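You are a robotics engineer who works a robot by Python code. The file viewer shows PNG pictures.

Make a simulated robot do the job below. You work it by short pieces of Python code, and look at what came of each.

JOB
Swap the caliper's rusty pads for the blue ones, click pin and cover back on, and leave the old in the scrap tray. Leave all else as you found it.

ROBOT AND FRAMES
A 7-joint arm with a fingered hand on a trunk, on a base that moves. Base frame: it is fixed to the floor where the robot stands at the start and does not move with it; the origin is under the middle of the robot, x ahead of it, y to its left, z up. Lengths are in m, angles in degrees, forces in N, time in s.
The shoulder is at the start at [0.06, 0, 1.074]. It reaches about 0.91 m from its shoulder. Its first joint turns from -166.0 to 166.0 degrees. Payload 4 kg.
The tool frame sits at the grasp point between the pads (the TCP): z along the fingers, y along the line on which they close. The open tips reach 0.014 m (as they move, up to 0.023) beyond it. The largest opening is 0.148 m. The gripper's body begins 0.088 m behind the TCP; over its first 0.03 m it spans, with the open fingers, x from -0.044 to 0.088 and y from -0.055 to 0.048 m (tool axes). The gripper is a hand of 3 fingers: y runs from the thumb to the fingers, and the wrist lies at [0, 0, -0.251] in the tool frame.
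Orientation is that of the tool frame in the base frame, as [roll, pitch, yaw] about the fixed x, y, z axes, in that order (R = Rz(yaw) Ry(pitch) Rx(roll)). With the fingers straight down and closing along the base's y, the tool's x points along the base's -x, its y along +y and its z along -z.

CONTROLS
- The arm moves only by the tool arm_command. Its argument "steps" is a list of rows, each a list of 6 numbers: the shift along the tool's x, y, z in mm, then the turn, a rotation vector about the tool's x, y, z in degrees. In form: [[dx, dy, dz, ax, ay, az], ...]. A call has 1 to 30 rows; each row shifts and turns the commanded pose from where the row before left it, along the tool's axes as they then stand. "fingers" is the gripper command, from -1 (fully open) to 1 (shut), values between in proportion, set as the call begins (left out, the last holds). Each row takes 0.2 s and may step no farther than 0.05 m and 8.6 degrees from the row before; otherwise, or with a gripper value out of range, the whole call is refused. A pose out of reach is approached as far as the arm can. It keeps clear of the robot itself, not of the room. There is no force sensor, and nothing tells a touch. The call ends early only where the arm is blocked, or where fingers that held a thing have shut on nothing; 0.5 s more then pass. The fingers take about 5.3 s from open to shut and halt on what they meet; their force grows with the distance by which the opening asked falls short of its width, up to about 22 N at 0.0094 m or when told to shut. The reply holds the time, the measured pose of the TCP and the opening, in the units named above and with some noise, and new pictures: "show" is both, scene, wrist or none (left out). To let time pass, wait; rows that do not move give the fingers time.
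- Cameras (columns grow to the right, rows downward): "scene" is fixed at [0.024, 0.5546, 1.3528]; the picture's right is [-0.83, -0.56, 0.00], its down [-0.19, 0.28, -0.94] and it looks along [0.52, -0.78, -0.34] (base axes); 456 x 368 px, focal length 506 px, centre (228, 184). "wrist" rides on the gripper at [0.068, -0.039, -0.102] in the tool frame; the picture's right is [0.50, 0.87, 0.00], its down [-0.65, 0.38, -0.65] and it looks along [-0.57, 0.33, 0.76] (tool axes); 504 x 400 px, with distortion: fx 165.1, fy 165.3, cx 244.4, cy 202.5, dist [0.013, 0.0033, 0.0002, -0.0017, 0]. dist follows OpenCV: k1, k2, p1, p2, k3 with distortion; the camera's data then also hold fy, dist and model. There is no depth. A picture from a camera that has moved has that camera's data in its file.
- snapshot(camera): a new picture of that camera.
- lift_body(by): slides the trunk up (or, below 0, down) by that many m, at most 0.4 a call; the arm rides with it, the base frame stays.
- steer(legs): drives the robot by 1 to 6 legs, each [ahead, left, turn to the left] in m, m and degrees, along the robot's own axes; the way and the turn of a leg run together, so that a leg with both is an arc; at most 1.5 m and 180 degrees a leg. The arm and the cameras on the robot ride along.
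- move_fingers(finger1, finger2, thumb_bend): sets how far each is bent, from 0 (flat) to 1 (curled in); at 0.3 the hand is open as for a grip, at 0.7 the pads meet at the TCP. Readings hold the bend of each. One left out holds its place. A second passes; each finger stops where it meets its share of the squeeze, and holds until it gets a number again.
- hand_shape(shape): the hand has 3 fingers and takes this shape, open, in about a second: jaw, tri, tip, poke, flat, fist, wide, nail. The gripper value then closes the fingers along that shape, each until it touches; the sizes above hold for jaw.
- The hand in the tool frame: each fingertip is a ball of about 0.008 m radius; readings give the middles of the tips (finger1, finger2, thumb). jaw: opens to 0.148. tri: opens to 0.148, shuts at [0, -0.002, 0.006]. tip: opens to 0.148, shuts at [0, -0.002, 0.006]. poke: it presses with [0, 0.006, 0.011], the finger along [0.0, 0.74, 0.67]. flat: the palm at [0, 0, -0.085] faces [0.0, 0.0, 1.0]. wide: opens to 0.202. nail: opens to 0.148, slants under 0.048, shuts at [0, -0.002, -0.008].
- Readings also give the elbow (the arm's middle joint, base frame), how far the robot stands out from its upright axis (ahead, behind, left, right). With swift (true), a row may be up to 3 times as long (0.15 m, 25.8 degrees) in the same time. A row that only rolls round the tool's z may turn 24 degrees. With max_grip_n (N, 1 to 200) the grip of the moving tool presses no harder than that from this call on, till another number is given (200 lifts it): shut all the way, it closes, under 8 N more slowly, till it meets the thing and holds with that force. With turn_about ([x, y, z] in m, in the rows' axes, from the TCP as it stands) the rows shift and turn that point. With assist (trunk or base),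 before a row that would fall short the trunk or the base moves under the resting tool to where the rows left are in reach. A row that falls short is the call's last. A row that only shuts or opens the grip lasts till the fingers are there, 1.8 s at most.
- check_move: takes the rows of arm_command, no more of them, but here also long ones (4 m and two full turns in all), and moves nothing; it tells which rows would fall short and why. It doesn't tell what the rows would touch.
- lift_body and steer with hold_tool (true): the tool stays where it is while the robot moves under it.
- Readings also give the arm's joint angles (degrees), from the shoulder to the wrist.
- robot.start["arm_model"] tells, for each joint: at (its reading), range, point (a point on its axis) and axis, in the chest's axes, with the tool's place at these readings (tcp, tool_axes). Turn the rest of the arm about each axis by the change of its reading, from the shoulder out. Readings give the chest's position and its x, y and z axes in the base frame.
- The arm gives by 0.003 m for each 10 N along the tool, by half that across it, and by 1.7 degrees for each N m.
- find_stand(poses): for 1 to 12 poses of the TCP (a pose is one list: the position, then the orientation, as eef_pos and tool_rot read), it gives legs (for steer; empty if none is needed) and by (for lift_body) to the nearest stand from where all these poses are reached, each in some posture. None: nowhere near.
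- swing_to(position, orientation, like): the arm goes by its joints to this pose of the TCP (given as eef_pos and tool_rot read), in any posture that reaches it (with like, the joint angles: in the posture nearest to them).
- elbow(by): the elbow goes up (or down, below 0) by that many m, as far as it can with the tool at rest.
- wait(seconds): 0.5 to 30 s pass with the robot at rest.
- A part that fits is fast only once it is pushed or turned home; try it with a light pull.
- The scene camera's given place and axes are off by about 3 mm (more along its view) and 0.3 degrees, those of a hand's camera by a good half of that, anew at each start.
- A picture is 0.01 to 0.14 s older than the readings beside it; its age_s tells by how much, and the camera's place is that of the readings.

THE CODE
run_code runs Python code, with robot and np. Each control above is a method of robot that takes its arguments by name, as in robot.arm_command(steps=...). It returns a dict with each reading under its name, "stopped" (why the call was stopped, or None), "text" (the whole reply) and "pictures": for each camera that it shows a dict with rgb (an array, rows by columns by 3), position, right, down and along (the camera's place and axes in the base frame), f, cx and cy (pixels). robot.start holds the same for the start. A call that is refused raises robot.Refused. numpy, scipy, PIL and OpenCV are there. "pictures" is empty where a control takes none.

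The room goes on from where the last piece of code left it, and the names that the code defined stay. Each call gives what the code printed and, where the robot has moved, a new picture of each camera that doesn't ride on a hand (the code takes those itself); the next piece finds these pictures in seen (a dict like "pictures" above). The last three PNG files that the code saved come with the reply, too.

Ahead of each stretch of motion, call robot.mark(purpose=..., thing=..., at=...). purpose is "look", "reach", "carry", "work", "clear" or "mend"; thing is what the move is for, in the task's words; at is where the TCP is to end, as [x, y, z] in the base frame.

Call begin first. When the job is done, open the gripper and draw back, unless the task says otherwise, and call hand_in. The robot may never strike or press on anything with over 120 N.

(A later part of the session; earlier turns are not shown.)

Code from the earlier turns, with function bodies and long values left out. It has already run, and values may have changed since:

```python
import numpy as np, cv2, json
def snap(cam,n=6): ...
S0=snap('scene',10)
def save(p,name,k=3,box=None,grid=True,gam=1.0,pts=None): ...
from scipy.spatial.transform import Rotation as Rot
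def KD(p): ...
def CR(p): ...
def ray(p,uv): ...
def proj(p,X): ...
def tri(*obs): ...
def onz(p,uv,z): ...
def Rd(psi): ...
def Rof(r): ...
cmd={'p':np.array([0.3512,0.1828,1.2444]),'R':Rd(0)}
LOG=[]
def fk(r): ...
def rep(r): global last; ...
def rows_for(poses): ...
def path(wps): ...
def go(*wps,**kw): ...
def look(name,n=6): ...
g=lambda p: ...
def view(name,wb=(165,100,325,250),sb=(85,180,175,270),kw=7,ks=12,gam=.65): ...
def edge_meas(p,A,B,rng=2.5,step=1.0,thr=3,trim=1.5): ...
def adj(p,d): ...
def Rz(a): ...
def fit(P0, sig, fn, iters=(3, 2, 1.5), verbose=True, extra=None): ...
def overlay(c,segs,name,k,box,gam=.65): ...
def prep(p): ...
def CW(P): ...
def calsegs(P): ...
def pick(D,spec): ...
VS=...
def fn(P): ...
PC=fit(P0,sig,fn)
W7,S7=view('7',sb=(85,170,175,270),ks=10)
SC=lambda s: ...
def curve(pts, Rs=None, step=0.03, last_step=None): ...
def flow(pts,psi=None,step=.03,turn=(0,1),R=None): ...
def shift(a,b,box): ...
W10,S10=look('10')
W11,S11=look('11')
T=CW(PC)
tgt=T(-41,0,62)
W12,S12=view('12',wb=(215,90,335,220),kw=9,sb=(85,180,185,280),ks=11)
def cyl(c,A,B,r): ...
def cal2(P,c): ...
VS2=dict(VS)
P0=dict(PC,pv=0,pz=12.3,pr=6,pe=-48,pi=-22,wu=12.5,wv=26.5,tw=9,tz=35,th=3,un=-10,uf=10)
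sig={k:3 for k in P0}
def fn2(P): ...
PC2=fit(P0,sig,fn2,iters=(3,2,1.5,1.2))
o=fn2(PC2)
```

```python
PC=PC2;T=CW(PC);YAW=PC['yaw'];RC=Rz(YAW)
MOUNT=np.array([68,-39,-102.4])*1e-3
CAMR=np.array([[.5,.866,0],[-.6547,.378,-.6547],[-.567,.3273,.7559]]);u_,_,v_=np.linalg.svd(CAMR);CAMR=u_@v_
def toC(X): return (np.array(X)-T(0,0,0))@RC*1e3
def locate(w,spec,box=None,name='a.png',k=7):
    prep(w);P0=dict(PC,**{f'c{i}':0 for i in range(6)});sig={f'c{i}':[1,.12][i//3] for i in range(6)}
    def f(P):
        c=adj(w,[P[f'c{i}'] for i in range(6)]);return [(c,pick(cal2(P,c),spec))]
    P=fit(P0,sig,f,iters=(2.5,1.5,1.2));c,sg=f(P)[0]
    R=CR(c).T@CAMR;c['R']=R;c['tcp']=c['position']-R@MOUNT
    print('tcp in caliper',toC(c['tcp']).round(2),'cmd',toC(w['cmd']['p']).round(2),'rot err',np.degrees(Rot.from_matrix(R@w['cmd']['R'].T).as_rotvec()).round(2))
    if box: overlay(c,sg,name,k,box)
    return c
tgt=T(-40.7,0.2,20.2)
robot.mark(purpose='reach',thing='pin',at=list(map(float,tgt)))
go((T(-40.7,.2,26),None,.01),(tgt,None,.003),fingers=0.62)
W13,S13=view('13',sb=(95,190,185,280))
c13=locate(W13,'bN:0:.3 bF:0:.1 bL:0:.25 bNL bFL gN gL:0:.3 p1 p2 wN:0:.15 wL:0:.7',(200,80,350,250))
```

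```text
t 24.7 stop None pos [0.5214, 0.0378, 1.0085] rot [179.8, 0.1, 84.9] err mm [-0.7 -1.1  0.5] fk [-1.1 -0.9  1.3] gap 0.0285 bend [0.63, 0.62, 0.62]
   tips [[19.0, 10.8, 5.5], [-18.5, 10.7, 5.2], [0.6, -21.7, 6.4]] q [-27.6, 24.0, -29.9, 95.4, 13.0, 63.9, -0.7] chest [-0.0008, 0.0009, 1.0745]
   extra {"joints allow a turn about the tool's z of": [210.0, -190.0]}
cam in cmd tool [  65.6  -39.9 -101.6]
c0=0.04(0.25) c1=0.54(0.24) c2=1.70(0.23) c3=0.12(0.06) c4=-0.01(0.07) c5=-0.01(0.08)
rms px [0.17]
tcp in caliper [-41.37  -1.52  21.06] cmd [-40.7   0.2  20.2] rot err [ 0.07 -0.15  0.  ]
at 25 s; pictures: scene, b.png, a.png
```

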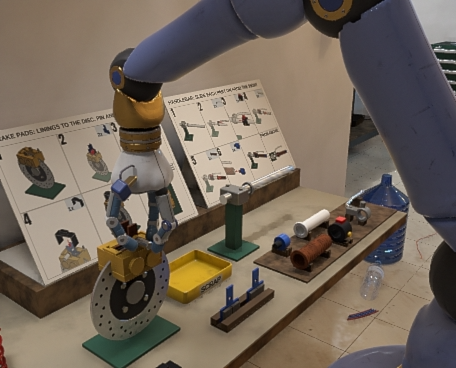

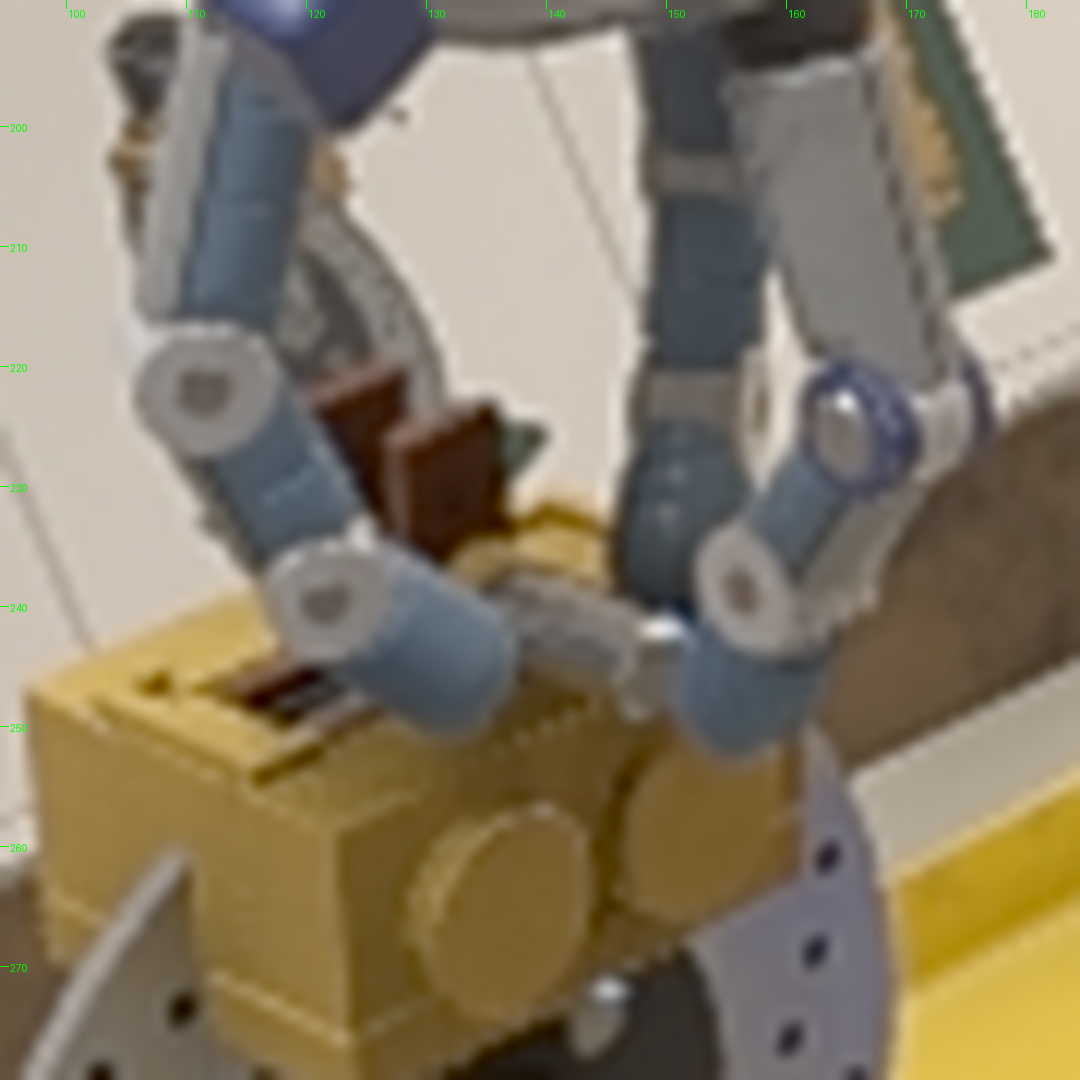

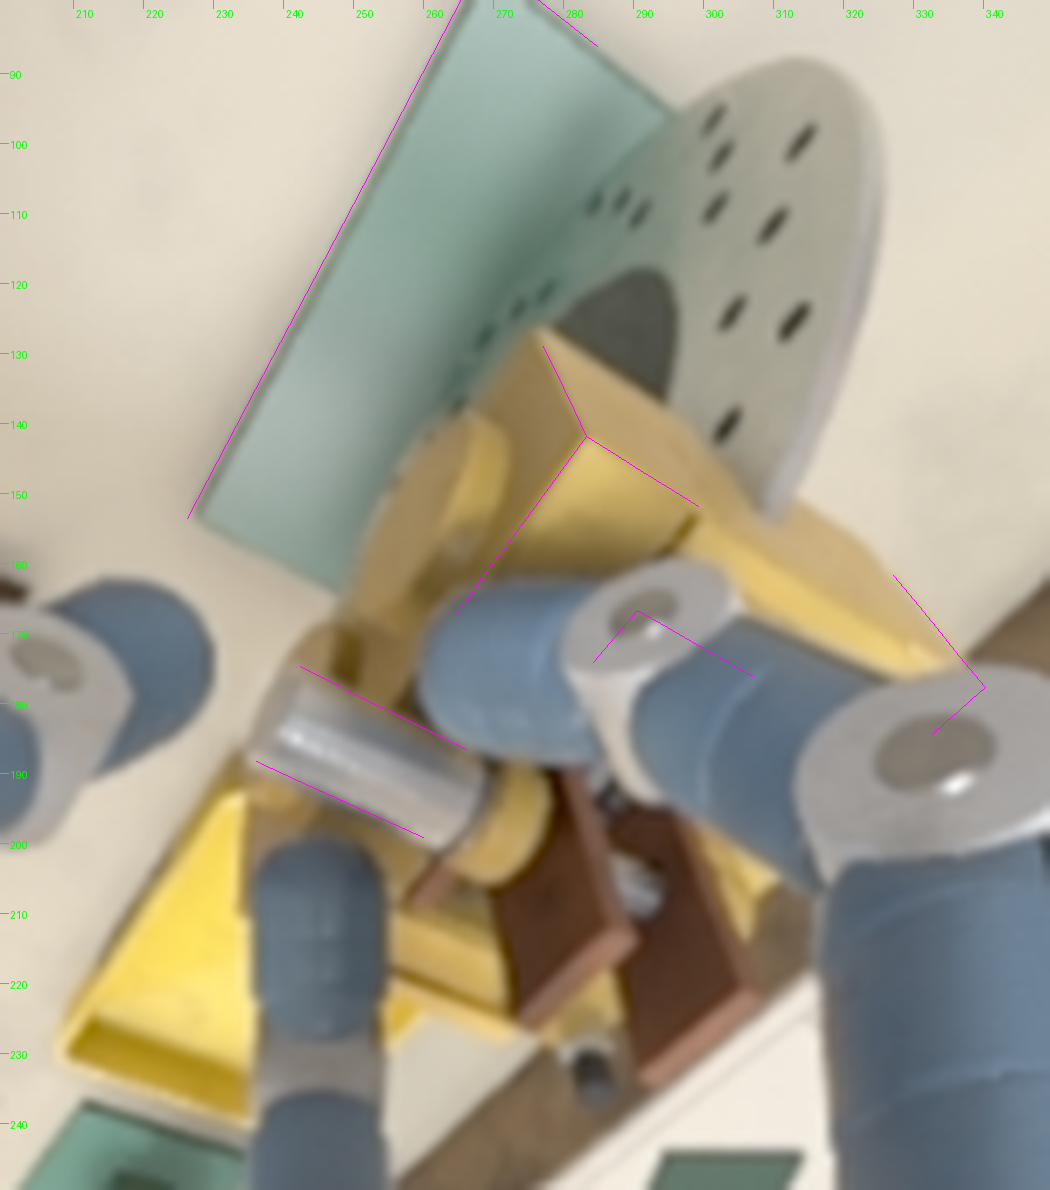

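```python
tgt=T(-40.3,2.0,19.6)
robot.mark(purpose='reach',thing='pin',at=list(map(float,tgt)))
go((tgt,None,.003),fingers=0.70)
W14,S14=look('14',4)
c14=locate(W14,'bN:0:.3 bL:0:.25 bNL bFL:.2:1 gN gL:0:.3 p1 p2 nF fF nNR:0:.5 fNR:0:.4',(200,80,350,250))
```

```text
t 25.4 stop None pos [0.523, 0.0374, 1.0076] rot [179.8, 0.1, 84.9] err mm [ 0.3 -3.3  0.2] fk [-0.6 -1.8  1.3] gap 0.0242 bend [0.66, 0.66, 0.63]
   tips [[14.4, 9.3, 5.6], [-15.0, 7.7, 5.1], [0.0, -17.5, 5.0]] q [-27.6, 24.2, -29.8, 95.2, 13.0, 63.9, -0.7] chest [-0.0007, 0.0009, 1.0745]
   extra {"joints allow a turn about the tool's z of": [210.0, -190.0]}
c0=1.39(0.21) c1=-1.19(0.22) c2=-1.49(0.19) c3=0.13(0.05) c4=0.19(0.06) c5=-0.04(0.07)
rms px [0.23]
tcp in caliper [-39.91  -0.99  18.5 ] cmd [-40.3   2.   19.6] rot err [ 0.16 -0.04  0.12]
at 25 s; pictures: scene, a.png
```

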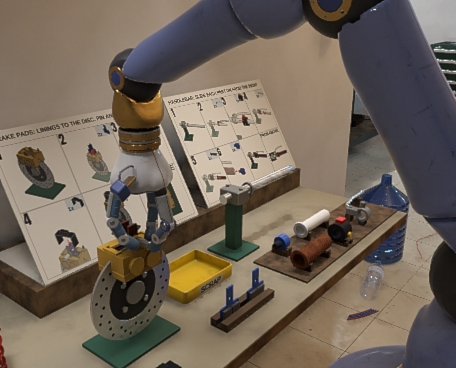

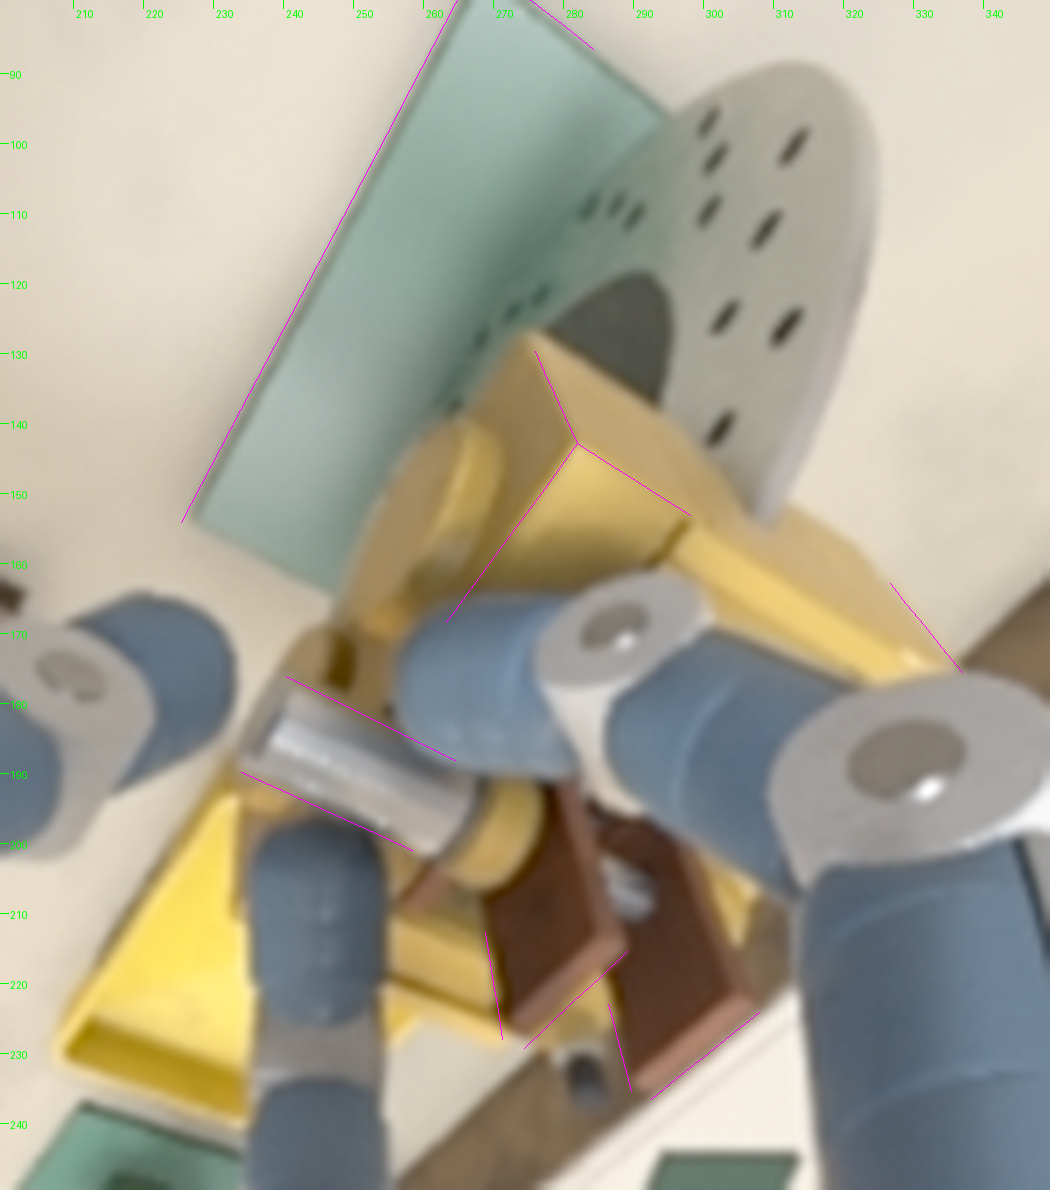

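```python
def handshift(a,b):
    X=a['cmd']['p']+[0,0,.12];u=proj(a,X)[0].round().astype(int)
    s=shift(a,b,(u[0]-22,u[1]-22,u[0]+22,u[1]+18))
    print('scene shift',s,'commanded',(proj(a,b['cmd']['p']+[0,0,.12])-proj(a,X))[0].round(2))
    return s[0]
handshift(S13,S14);handshift(S12,S13)
X=cmd['p']+[0,0,.12];print([ (proj(S13,X+RC[:,i]*1e-3)-proj(S13,X))[0].round(3) for i in range(3)])
for b in [(272,125,300,155),(270,212,305,238),(290,88,326,130),(205,215,232,245)]: print(shift(W13,W14,b))
for c,r in LOG[-8:]: print(r['t'],r['joint angles'],r['robot x, y, heading'],(np.array(r['eef_pos'])-c['p'])*1e3)
```

```text
scene shift (array([-0.7503,  0.3252]), 0.975) commanded [-1.09  0.63]
scene shift (array([ 2.1827, 28.5936]), 0.9) commanded [ 1.56 27.58]
[array([-0.461, -0.131]), array([-0.517,  0.162]), array([-0.04 , -0.652])]
(array([-1.0223,  0.6975], dtype=float32), 0.993)
(array([-1.0582,  0.716 ], dtype=float32), 0.997)
(array([-0.9434,  0.5245], dtype=float32), 0.996)
(array([-0.3742,  0.2127], dtype=float32), 0.997)
14.9 [-23.1, 29.5, -29.2, 76.1, 14.2, 77.7, -0.8] [-0.0018, 0.0028, 0.1] [-0.5  0.1  1.1]
18.0 [-34.7, 29.0, -21.9, 116.4, 17.0, 37.6, 6.7] [-0.0018, 0.0028, 0.1] [ 0.3 -0.2  1.1]
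19.1 [-34.3, 29.9, -21.4, 116.4, 17.5, 36.6, 6.3] [-0.0018, 0.0028, 0.1] [ 0.6 -0.4 -0.7]
19.7 [-34.3, 30.1, -21.4, 116.4, 17.6, 36.4, 6.3] [-0.0018, 0.0028, 0.1] [-0.5 -0.2  1.9]
20.8 [-34.1, 30.2, -21.3, 116.5, 17.7, 36.3, 6.2] [-0.0018, 0.0028, 0.1] [-0.1  0.5  1.2]
23.3 [-26.2, 21.6, -28.2, 90.8, 10.6, 70.3, 1.1] [-0.0018, 0.0028, 0.1] [0.4634 0.4151 0.024 ]
24.7 [-27.6, 24.0, -29.9, 95.4, 13.0, 63.9, -0.7] [-0.0018, 0.0028, 0.1] [-0.728  -1.1223  0.4508]
25.4 [-27.6, 24.2, -29.8, 95.2, 13.0, 63.9, -0.7] [-0.0018, 0.0028, 0.1] [ 0.3133 -3.2796  0.1508]
at 25 s; pictures: none, as the robot has not moved
```

```python
Z=[[0]*6]
rep(robot.arm_command(steps=Z,fingers=1.0,max_grip_n=12))
W15,S15=view('15',wb=(200,130,320,245),kw=10,sb=(95,190,185,280))
def motion(wa,sa,wb,sb,feats):
    # hand translation (caliper axes, mm) from scene template + wrist templates [(box, 3D point)]
    X=sa['cmd']['p']+[0,0,.12];A=[np.array([(proj(sa,X+RC[:,i]*1e-3)-proj(sa,X))[0] for i in range(3)]).T];b=[handshift(sa,sb)]
    for box,Y in feats:
        A.append(np.array([(proj(wa,Y-RC[:,i]*1e-3)-proj(wa,Y))[0] for i in range(3)]).T);s=shift(wa,wb,box);b.append(s[0]);print(s)
    d=np.linalg.lstsq(np.vstack(A),np.concatenate(b),rcond=None)[0];print('moved',d.round(2),'cmd',(toC(sb['cmd']['p'])-toC(sa['cmd']['p'])).round(2));return d
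motion(W14,S14,W15,S15,[((270,124,300,153),T(-31,40,-5))])
```

```text
t 26.2 stop None pos [0.5231, 0.037, 1.0077] rot [179.8, 0.1, 84.9] err mm [ 0.4 -3.7  0.3] fk [-0.6 -1.9  1.2] gap 0.0188 bend [0.69, 0.68, 0.65]
   tips [[10.4, 6.2, 2.5], [-11.0, 6.4, 4.0], [0.2, -14.4, 4.0]] q [-27.6, 24.2, -29.8, 95.2, 13.0, 63.9, -0.7] chest [-0.0007, 0.0008, 1.0745]
   extra {"joints allow a turn about the tool's z of": [210.0, -190.0]}
cam in cmd tool [  65.4  -40.2 -103.1]
scene shift (array([ 0.2751, -0.1148]), 0.979) commanded [0. 0.]
(array([ 0.1973, -0.4558], dtype=float32), 0.995)
moved [ 0.03 -0.37  0.09] cmd [0. 0. 0.]
at 26 s; pictures: scene, a.png, b.png
```

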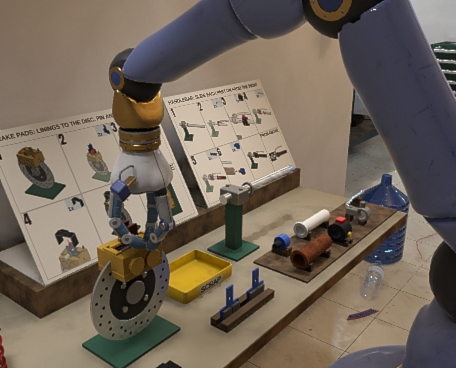

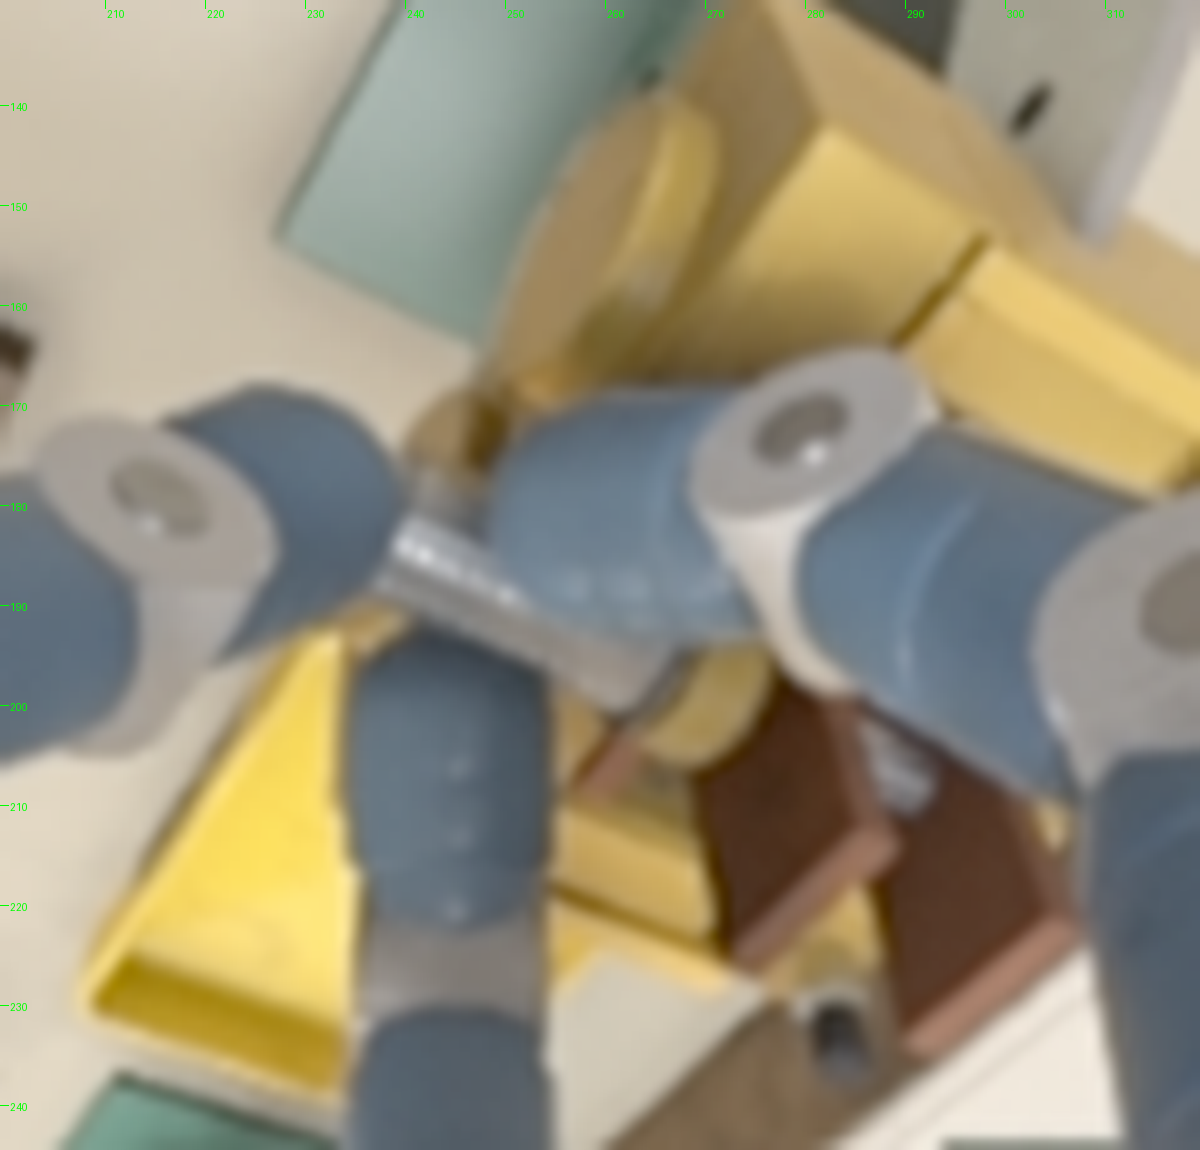

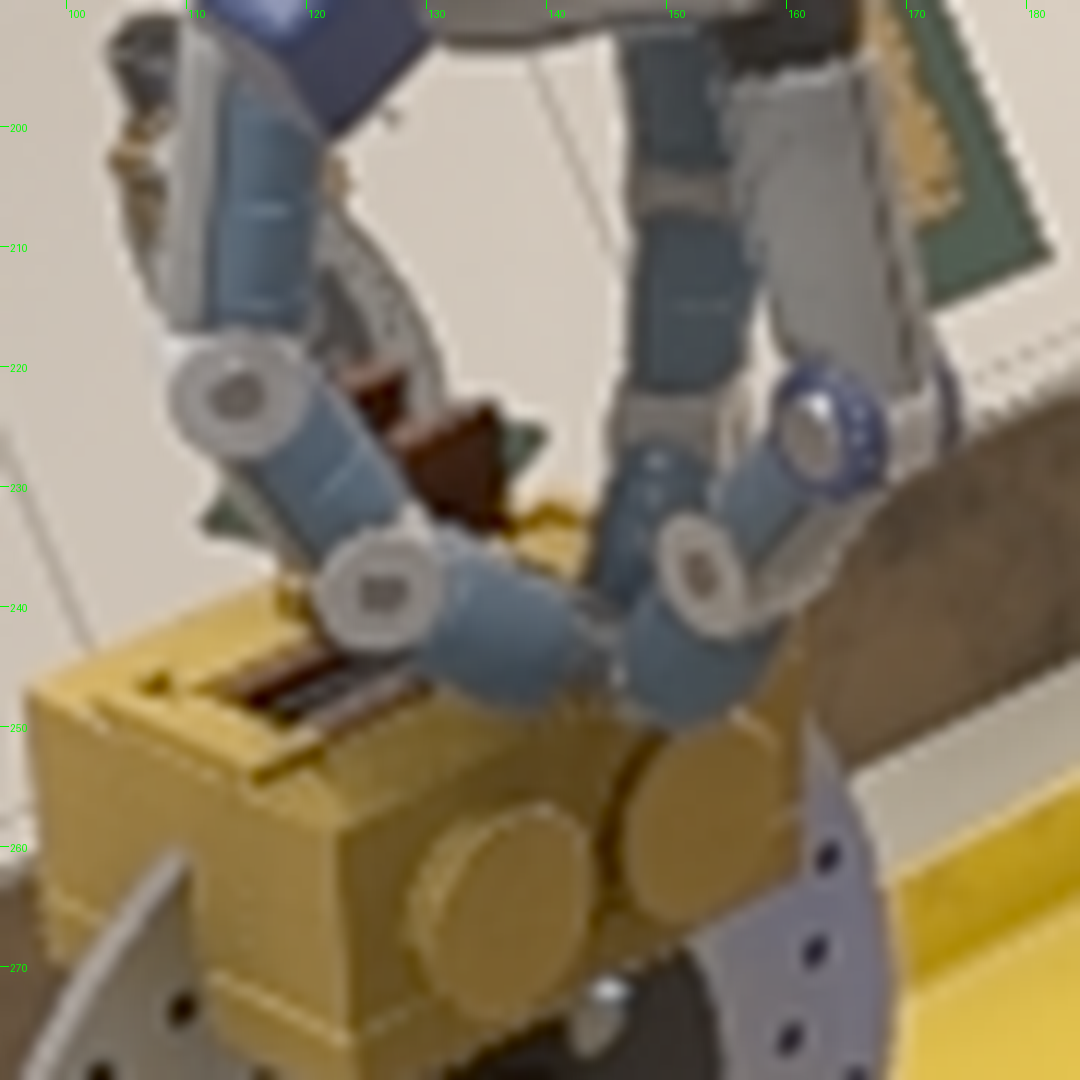

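```python
def circ(c,X,r,n=24):
    v=X-c['position'];v/=np.linalg.norm(v);a=np.cross(v,[0,0,1.]);a/=np.linalg.norm(a);b=np.cross(v,a)
    P=[X+r*(a*np.cos(t)+b*np.sin(t)) for t in np.linspace(0,2*np.pi,n+1)];return list(zip(P[:-1],P[1:]))
def tipsW(p,off=(0,0,0)): return p['cmd']['p']+RC@np.array(off)*1e-3+np.array(p['r']['fingertips'])@p['cmd']['R'].T
for s,n in((S13,'a.png'),(S15,'b.png')):
    c=SC(s);sg=pick(cal2(PC,c),'p1 p2 bN bL')
    for X in tipsW(s,(0,-2,0)): sg+=circ(c,X,.008)
    overlay(c,sg,n,16,(110,215,175,270))
c=adj(W15,[0]*6);c['position']=cmd['p']+RC@[0,-.0025,0]+cmd['R']@MOUNT
sg=pick(cal2(PC,c),'p1 p2 bN bL nF fF')
for X in tipsW(W15,(0,-2.5,0)): sg+=circ(c,X,.008)
overlay(c,sg,'c.png',10,(200,130,320,245))
```

```text
at 26 s; pictures: a.png, b.png, c.png
```

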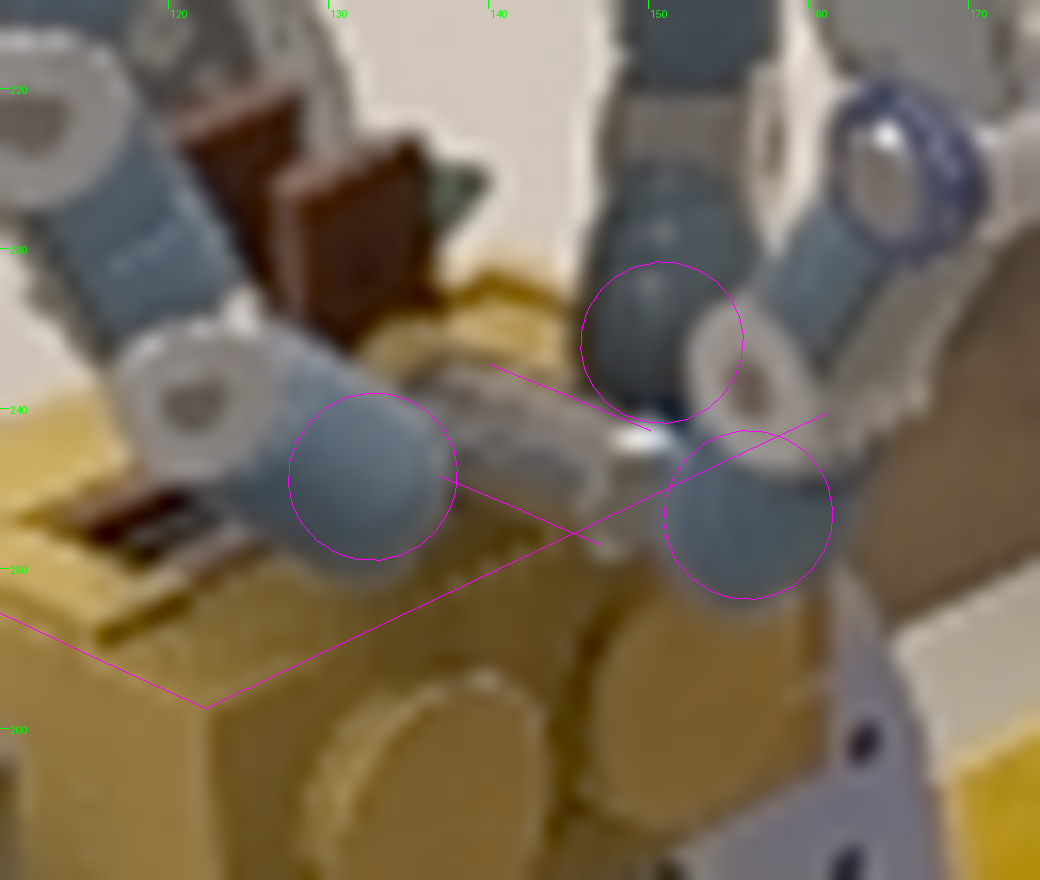

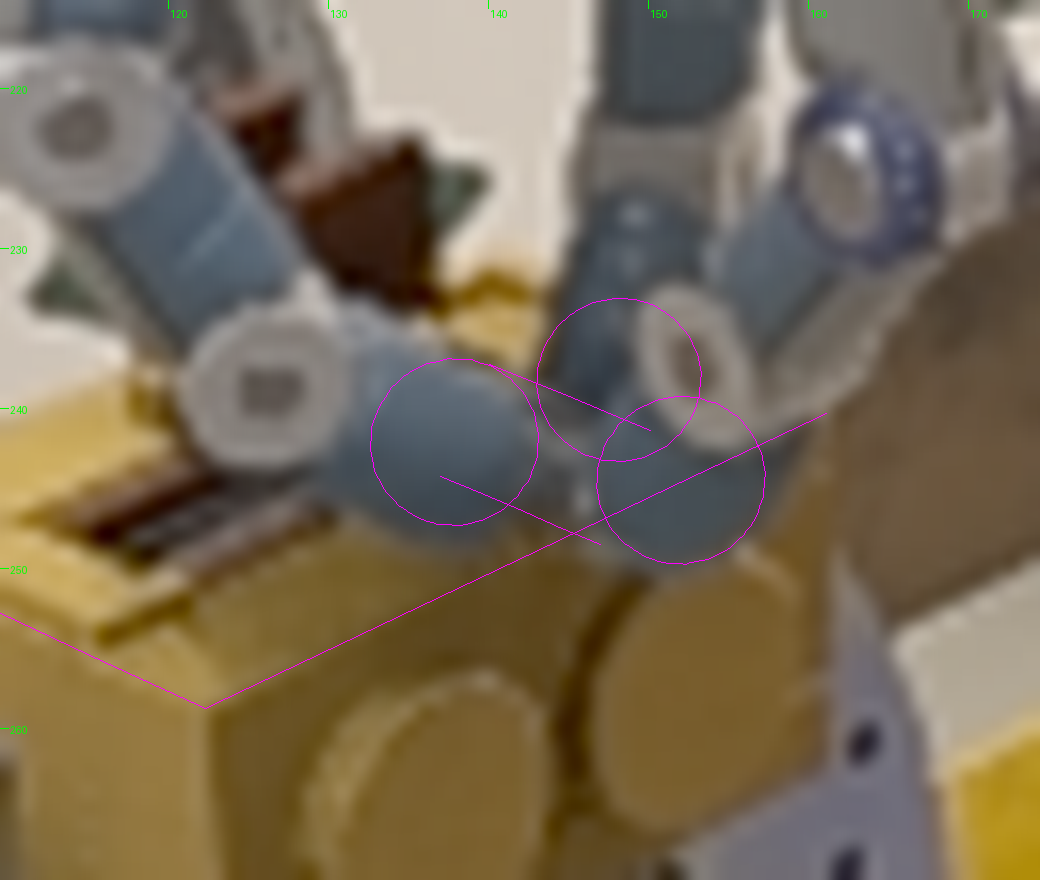

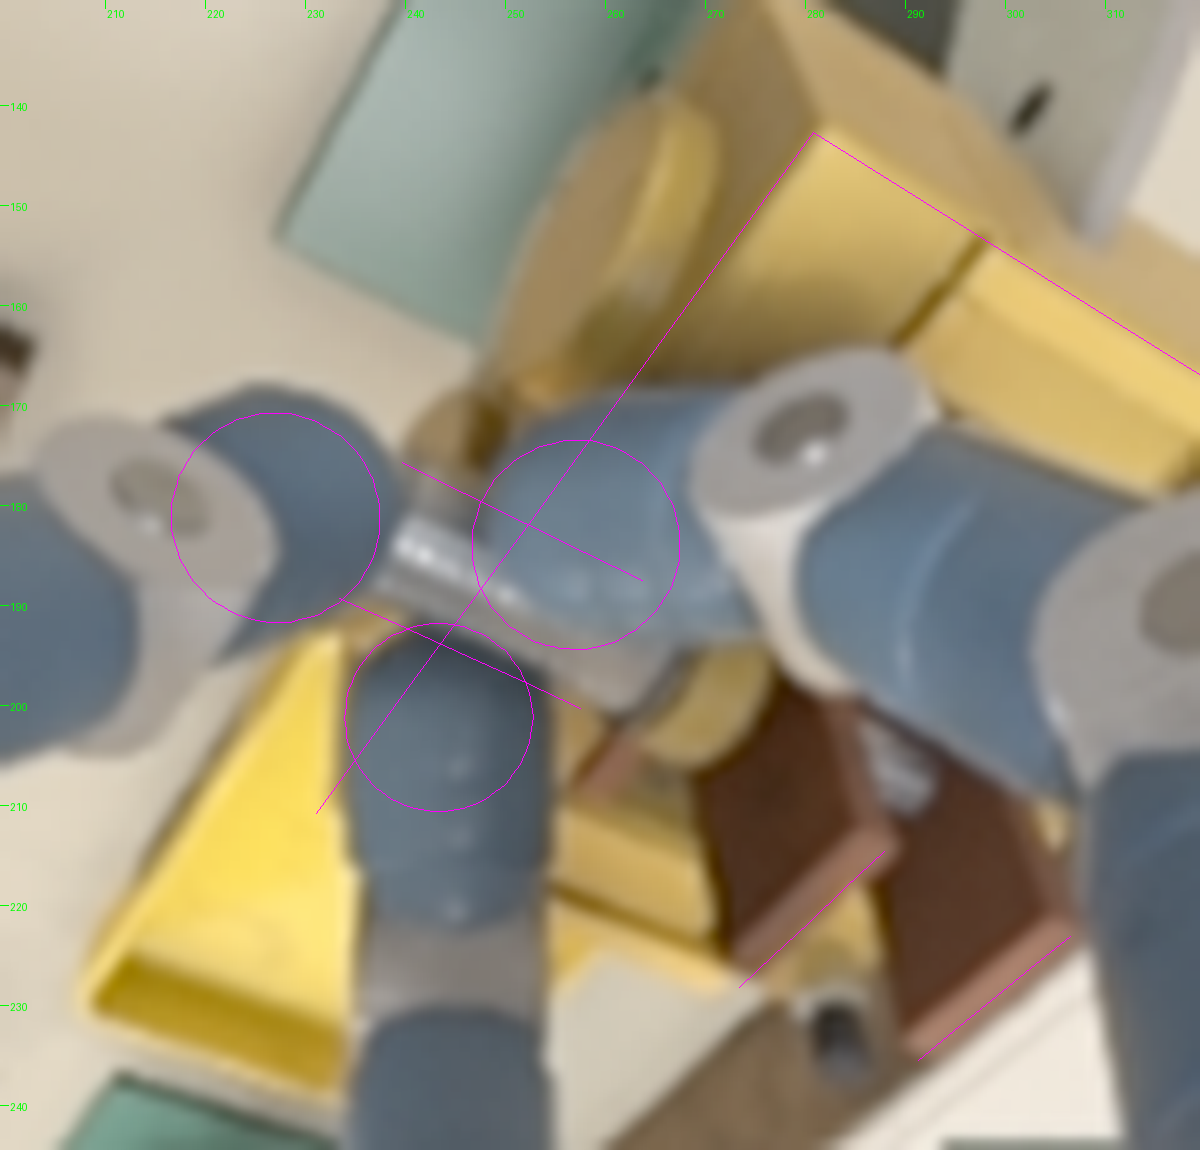

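```python
PIN_CMD=dict(cmd)
tgt=cmd['p']+RC@[-.008,0,0]
robot.mark(purpose='work',thing='pin',at=list(map(float,tgt)))
go((tgt,None,.002))
W16,S16=view('16',wb=(200,130,320,245),kw=10,sb=(95,190,185,280))
motion(W15,S15,W16,S16,[((270,124,300,153),T(-31,40,-5))])
```

```text
t 27.4 stop None pos [0.5174, 0.0385, 1.0079] rot [179.7, 0.1, 84.9] err mm [ 2.7 -2.9  0.5] fk [ 1.7 -1.5  2.4] gap 0.0185 bend [0.69, 0.68, 0.65]
   tips [[9.5, 6.0, 4.6], [-11.8, 7.1, 4.0], [0.8, -13.2, 3.4]] q [-28.3, 23.0, -29.9, 96.7, 12.4, 63.2, 0.0] chest [-0.0006, 0.0007, 1.0745]
   extra {"joints allow a turn about the tool's z of": [210.0, -190.0]}
cam in cmd tool [  67.2  -37.4 -102.2]
scene shift (array([2.6281, 0.6692]), 0.961) commanded [3.72 1.05]
(array([4.4741, 3.7178], dtype=float32), 0.95)
moved [-5.02  0.43  0.13] cmd [-8.  0.  0.]
at 29 s; pictures: scene, a.png, b.png
```

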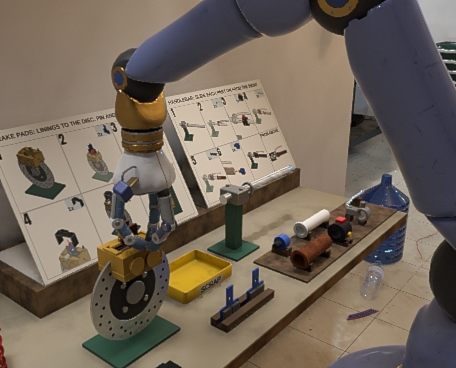

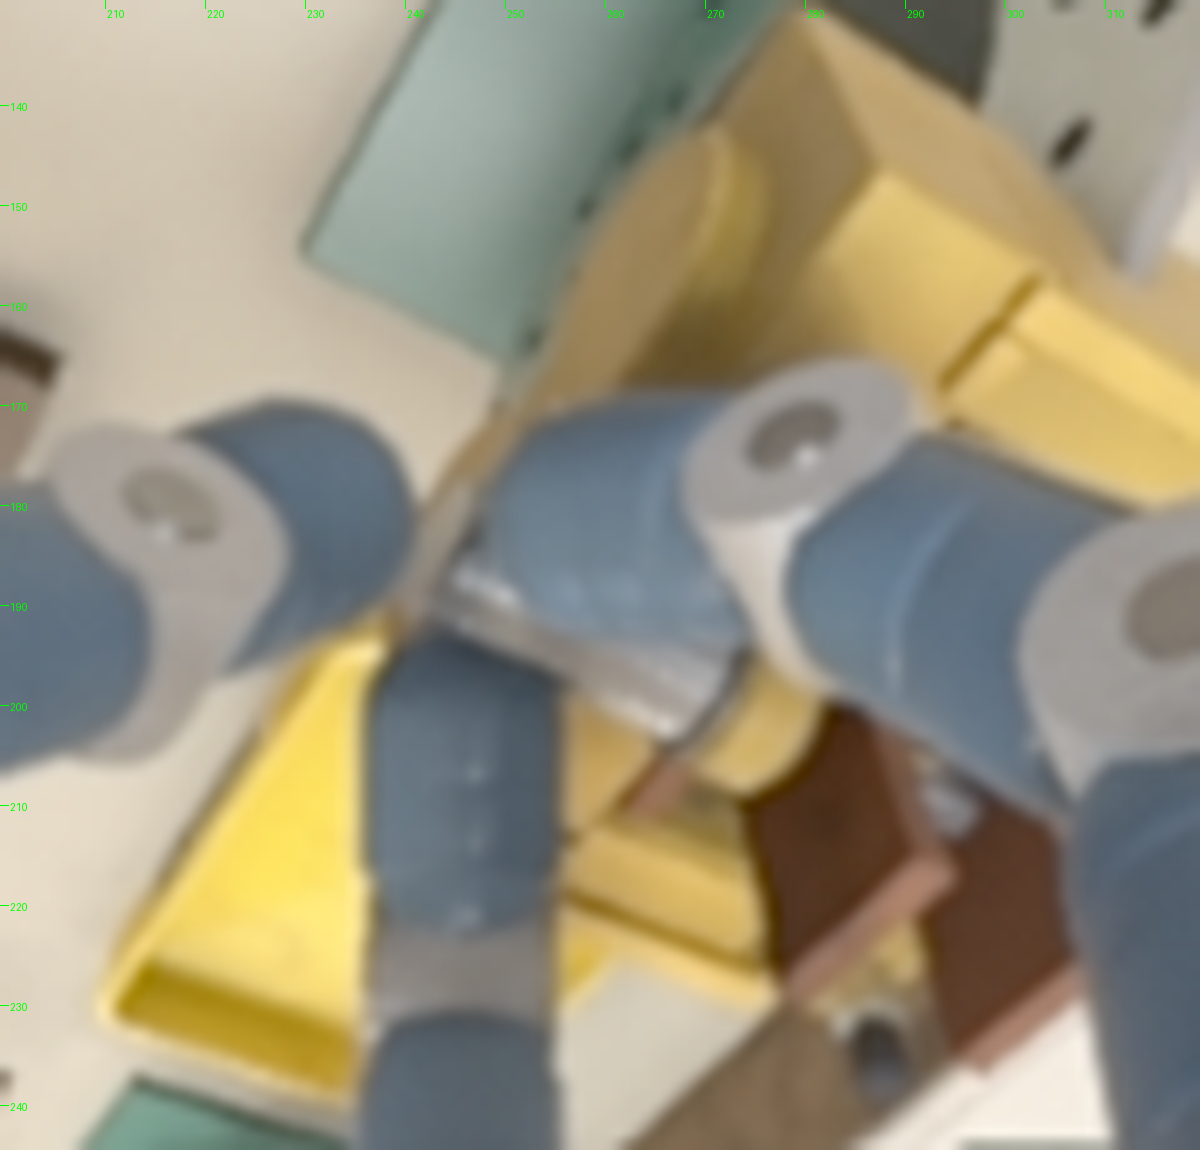

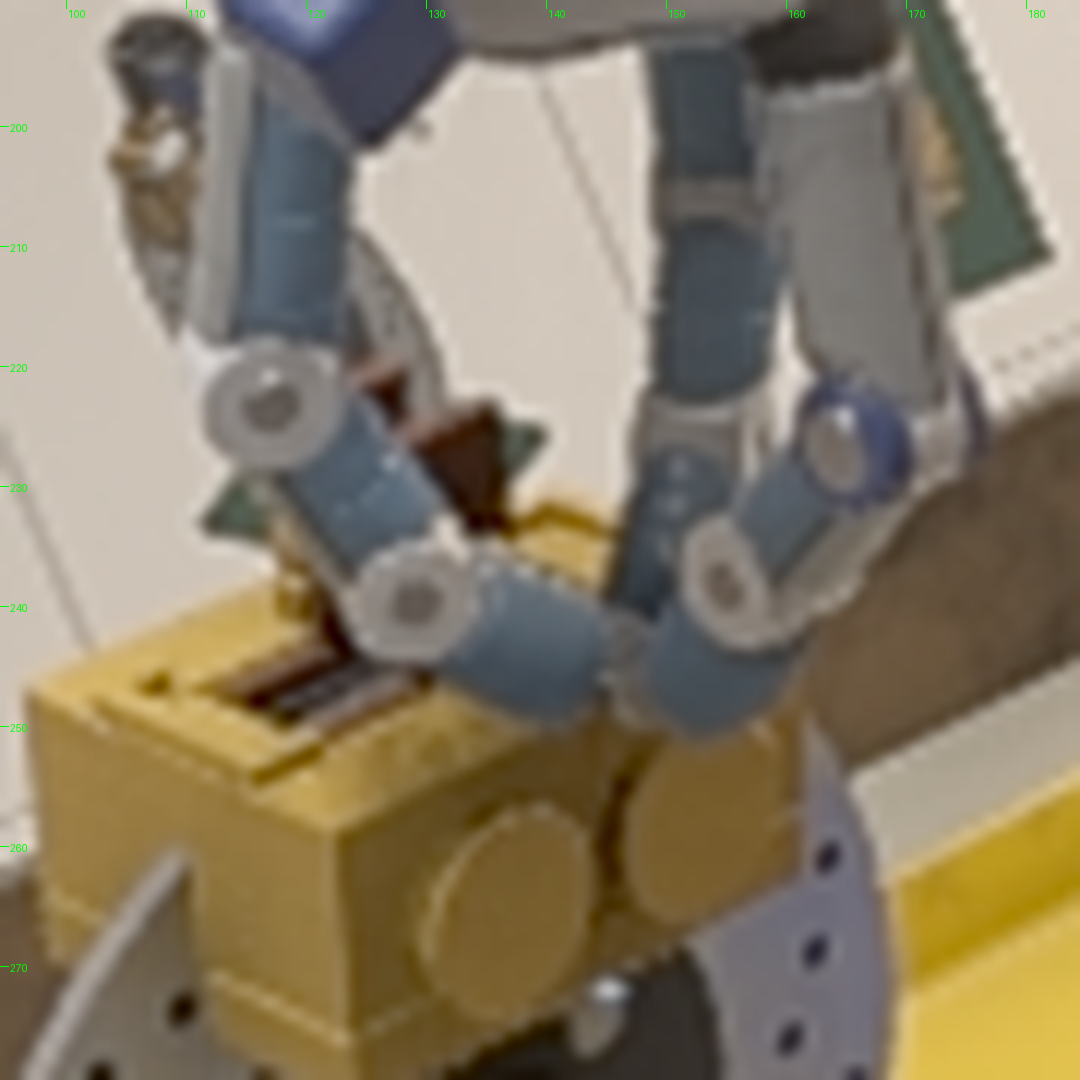

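```python
tgt=cmd['p']+RC@[-.003,0,0]
robot.mark(purpose='work',thing='pin',at=list(map(float,tgt)))
rep(robot.arm_command(steps=Z*3,fingers=1.0,max_grip_n=200))
go((tgt,None,.001))
W17,S17=view('17',wb=(200,130,320,245),kw=10,sb=(95,190,185,280))
motion(W16,S16,W17,S17,[((274,128,304,157),T(-31,40,-5))])
```

```text
t 29.5 stop None pos [0.5173, 0.0385, 1.0079] rot [179.7, 0.1, 84.9] err mm [ 2.6 -2.9  0.5] fk [ 1.3 -1.4  2.4] gap 0.0167 bend [0.69, 0.68, 0.66]
   tips [[9.5, 6.0, 4.6], [-11.8, 7.1, 4.0], [0.2, -13.3, 3.9]] q [-28.3, 23.0, -29.9, 96.7, 12.4, 63.3, 0.0] chest [-0.0006, 0.0007, 1.0745]
   extra {"joints allow a turn about the tool's z of": [210.0, -190.0]}
t 30.7 stop None pos [0.5125, 0.0393, 1.0085] rot [179.6, 0.0, 84.7] err mm [ 0.8 -2.4  1.1] fk [ 0.6 -0.2  2. ] gap 0.0167 bend [0.69, 0.68, 0.66]
   tips [[9.3, 4.7, 3.7], [-11.8, 7.1, 4.0], [0.2, -13.3, 3.9]] q [-28.7, 22.4, -29.9, 97.6, 12.2, 62.9, 0.3] chest [-0.0006, 0.0006, 1.0745]
   extra {"joints allow a turn about the tool's z of": [210.0, -190.0]}
cam in cmd tool [  66.3  -38.6 -103.2]
scene shift (array([1.5696, 0.4608]), 0.975) commanded [1.41 0.4 ]
(array([2.4137, 2.2233], dtype=float32), 0.981)
moved [-2.93  0.37  0.03] cmd [-3.  0.  0.]
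at 32 s; pictures: scene, a.png, b.png
```

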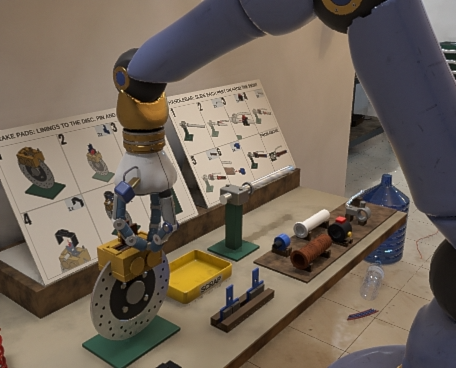

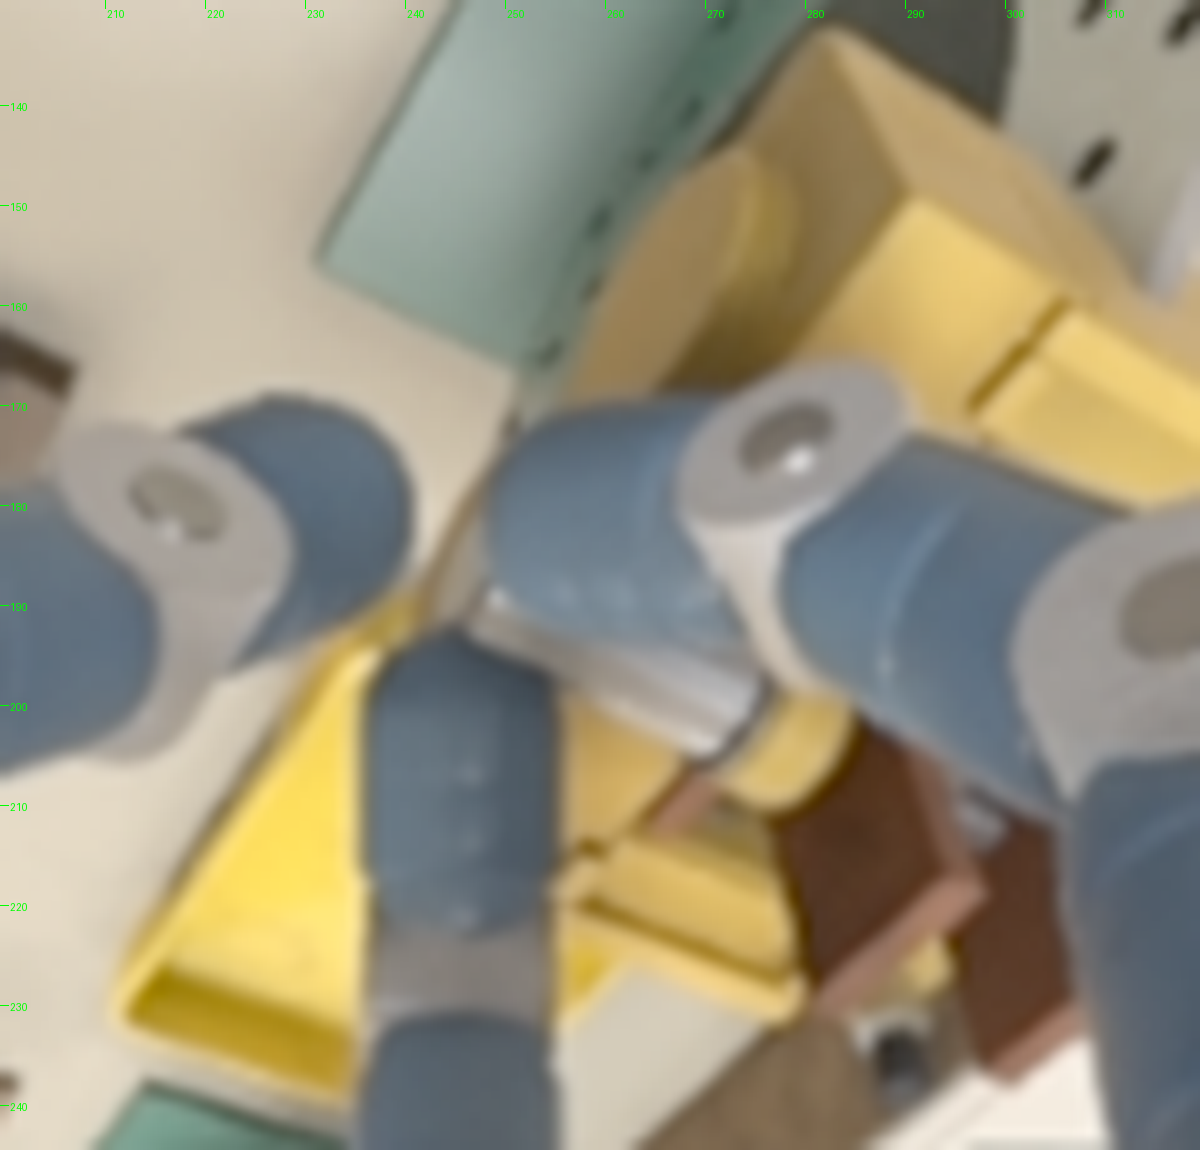

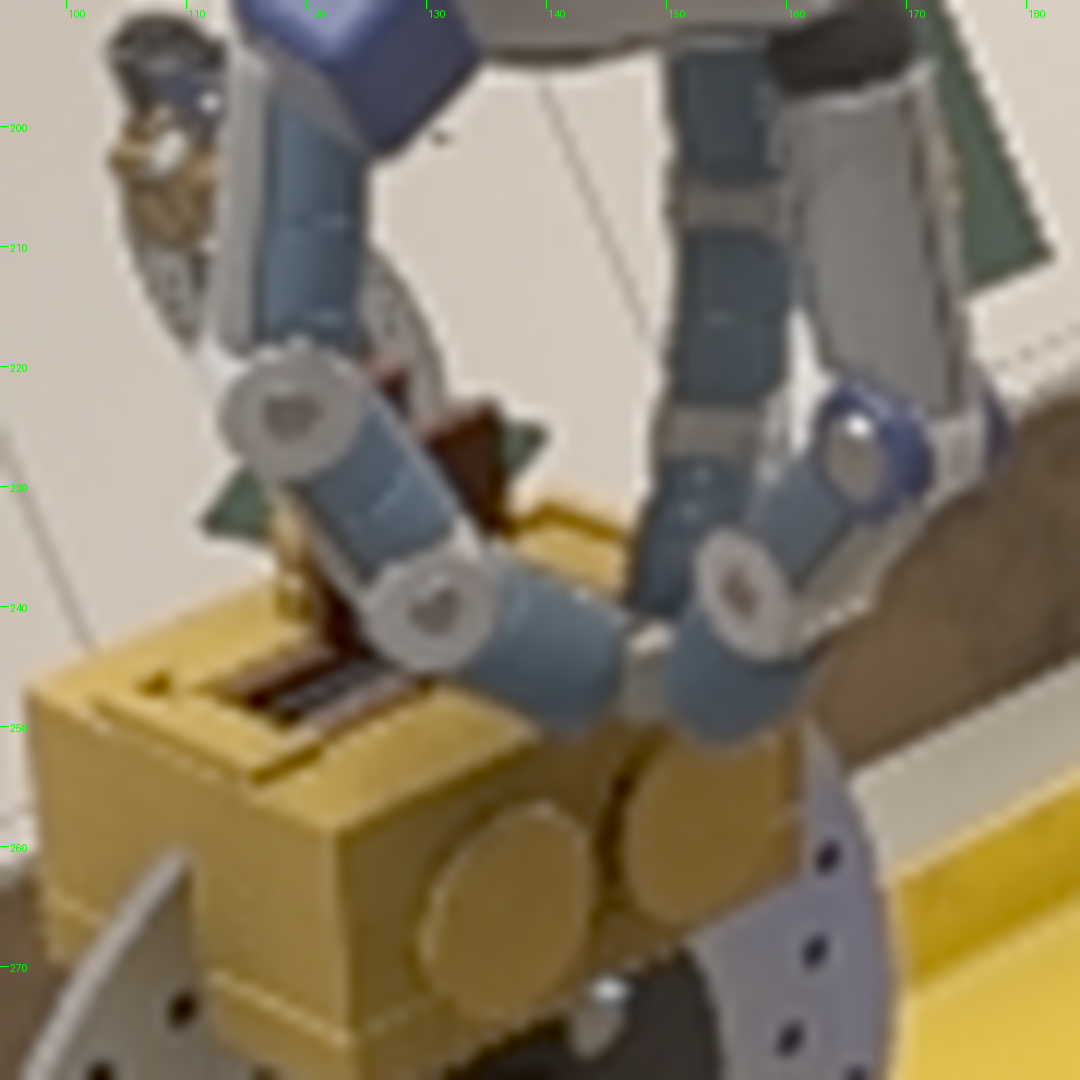

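```python
tgt=T(-24.8,1.0,21.0)
robot.mark(purpose='mend',thing='pin',at=list(map(float,tgt)))
rep(robot.move_fingers(finger1=0.60,finger2=0.2,thumb_bend=0.60))
go(*flow([T(-42,1,27),T(-30,1,25),tgt],R=Rd(-30+YAW),step=.004,turn=(0,.75)))
W18,S18=view('18',wb=(175,120,315,260),kw=8,sb=(85,190,175,280))
```

```text
t 33.4 stop None pos [0.5138, 0.0408, 1.0087] rot [179.9, 0.1, 84.9] err mm [ 2.1 -0.9  1.3] fk [-0.2 -0.1  0.8] gap 0.0314 bend [0.6, 0.4, 0.6]
   tips [[23.1, 13.5, 6.7], [-53.9, 31.1, 10.3], [-0.3, -27.0, 6.2]] q [-28.7, 22.5, -29.9, 97.7, 12.2, 62.9, 0.2] chest [-0.0007, 0.0009, 1.0745]
t 35.8 stop None pos [0.5384, 0.0383, 1.0102] rot [-179.9, -0.1, 144.7] err mm [ 0.4 -0.   1.4] fk [-0.   0.8  1.2] gap 0.0311 bend [0.6, 0.2, 0.6]
   tips [[23.6, 13.1, 5.8], [-81.6, 46.6, 0.4], [0.4, -26.6, 6.1]] q [-17.2, 25.2, -16.9, 90.9, 7.8, 65.1, -56.2] chest [-0.0006, 0.0009, 1.0745]
   extra {"joints allow a turn about the tool's z of": [270.0, -130.0]}
cam in cmd tool [  66.9  -38.3 -103.5]
at 36 s; pictures: scene, a.png, b.png
```

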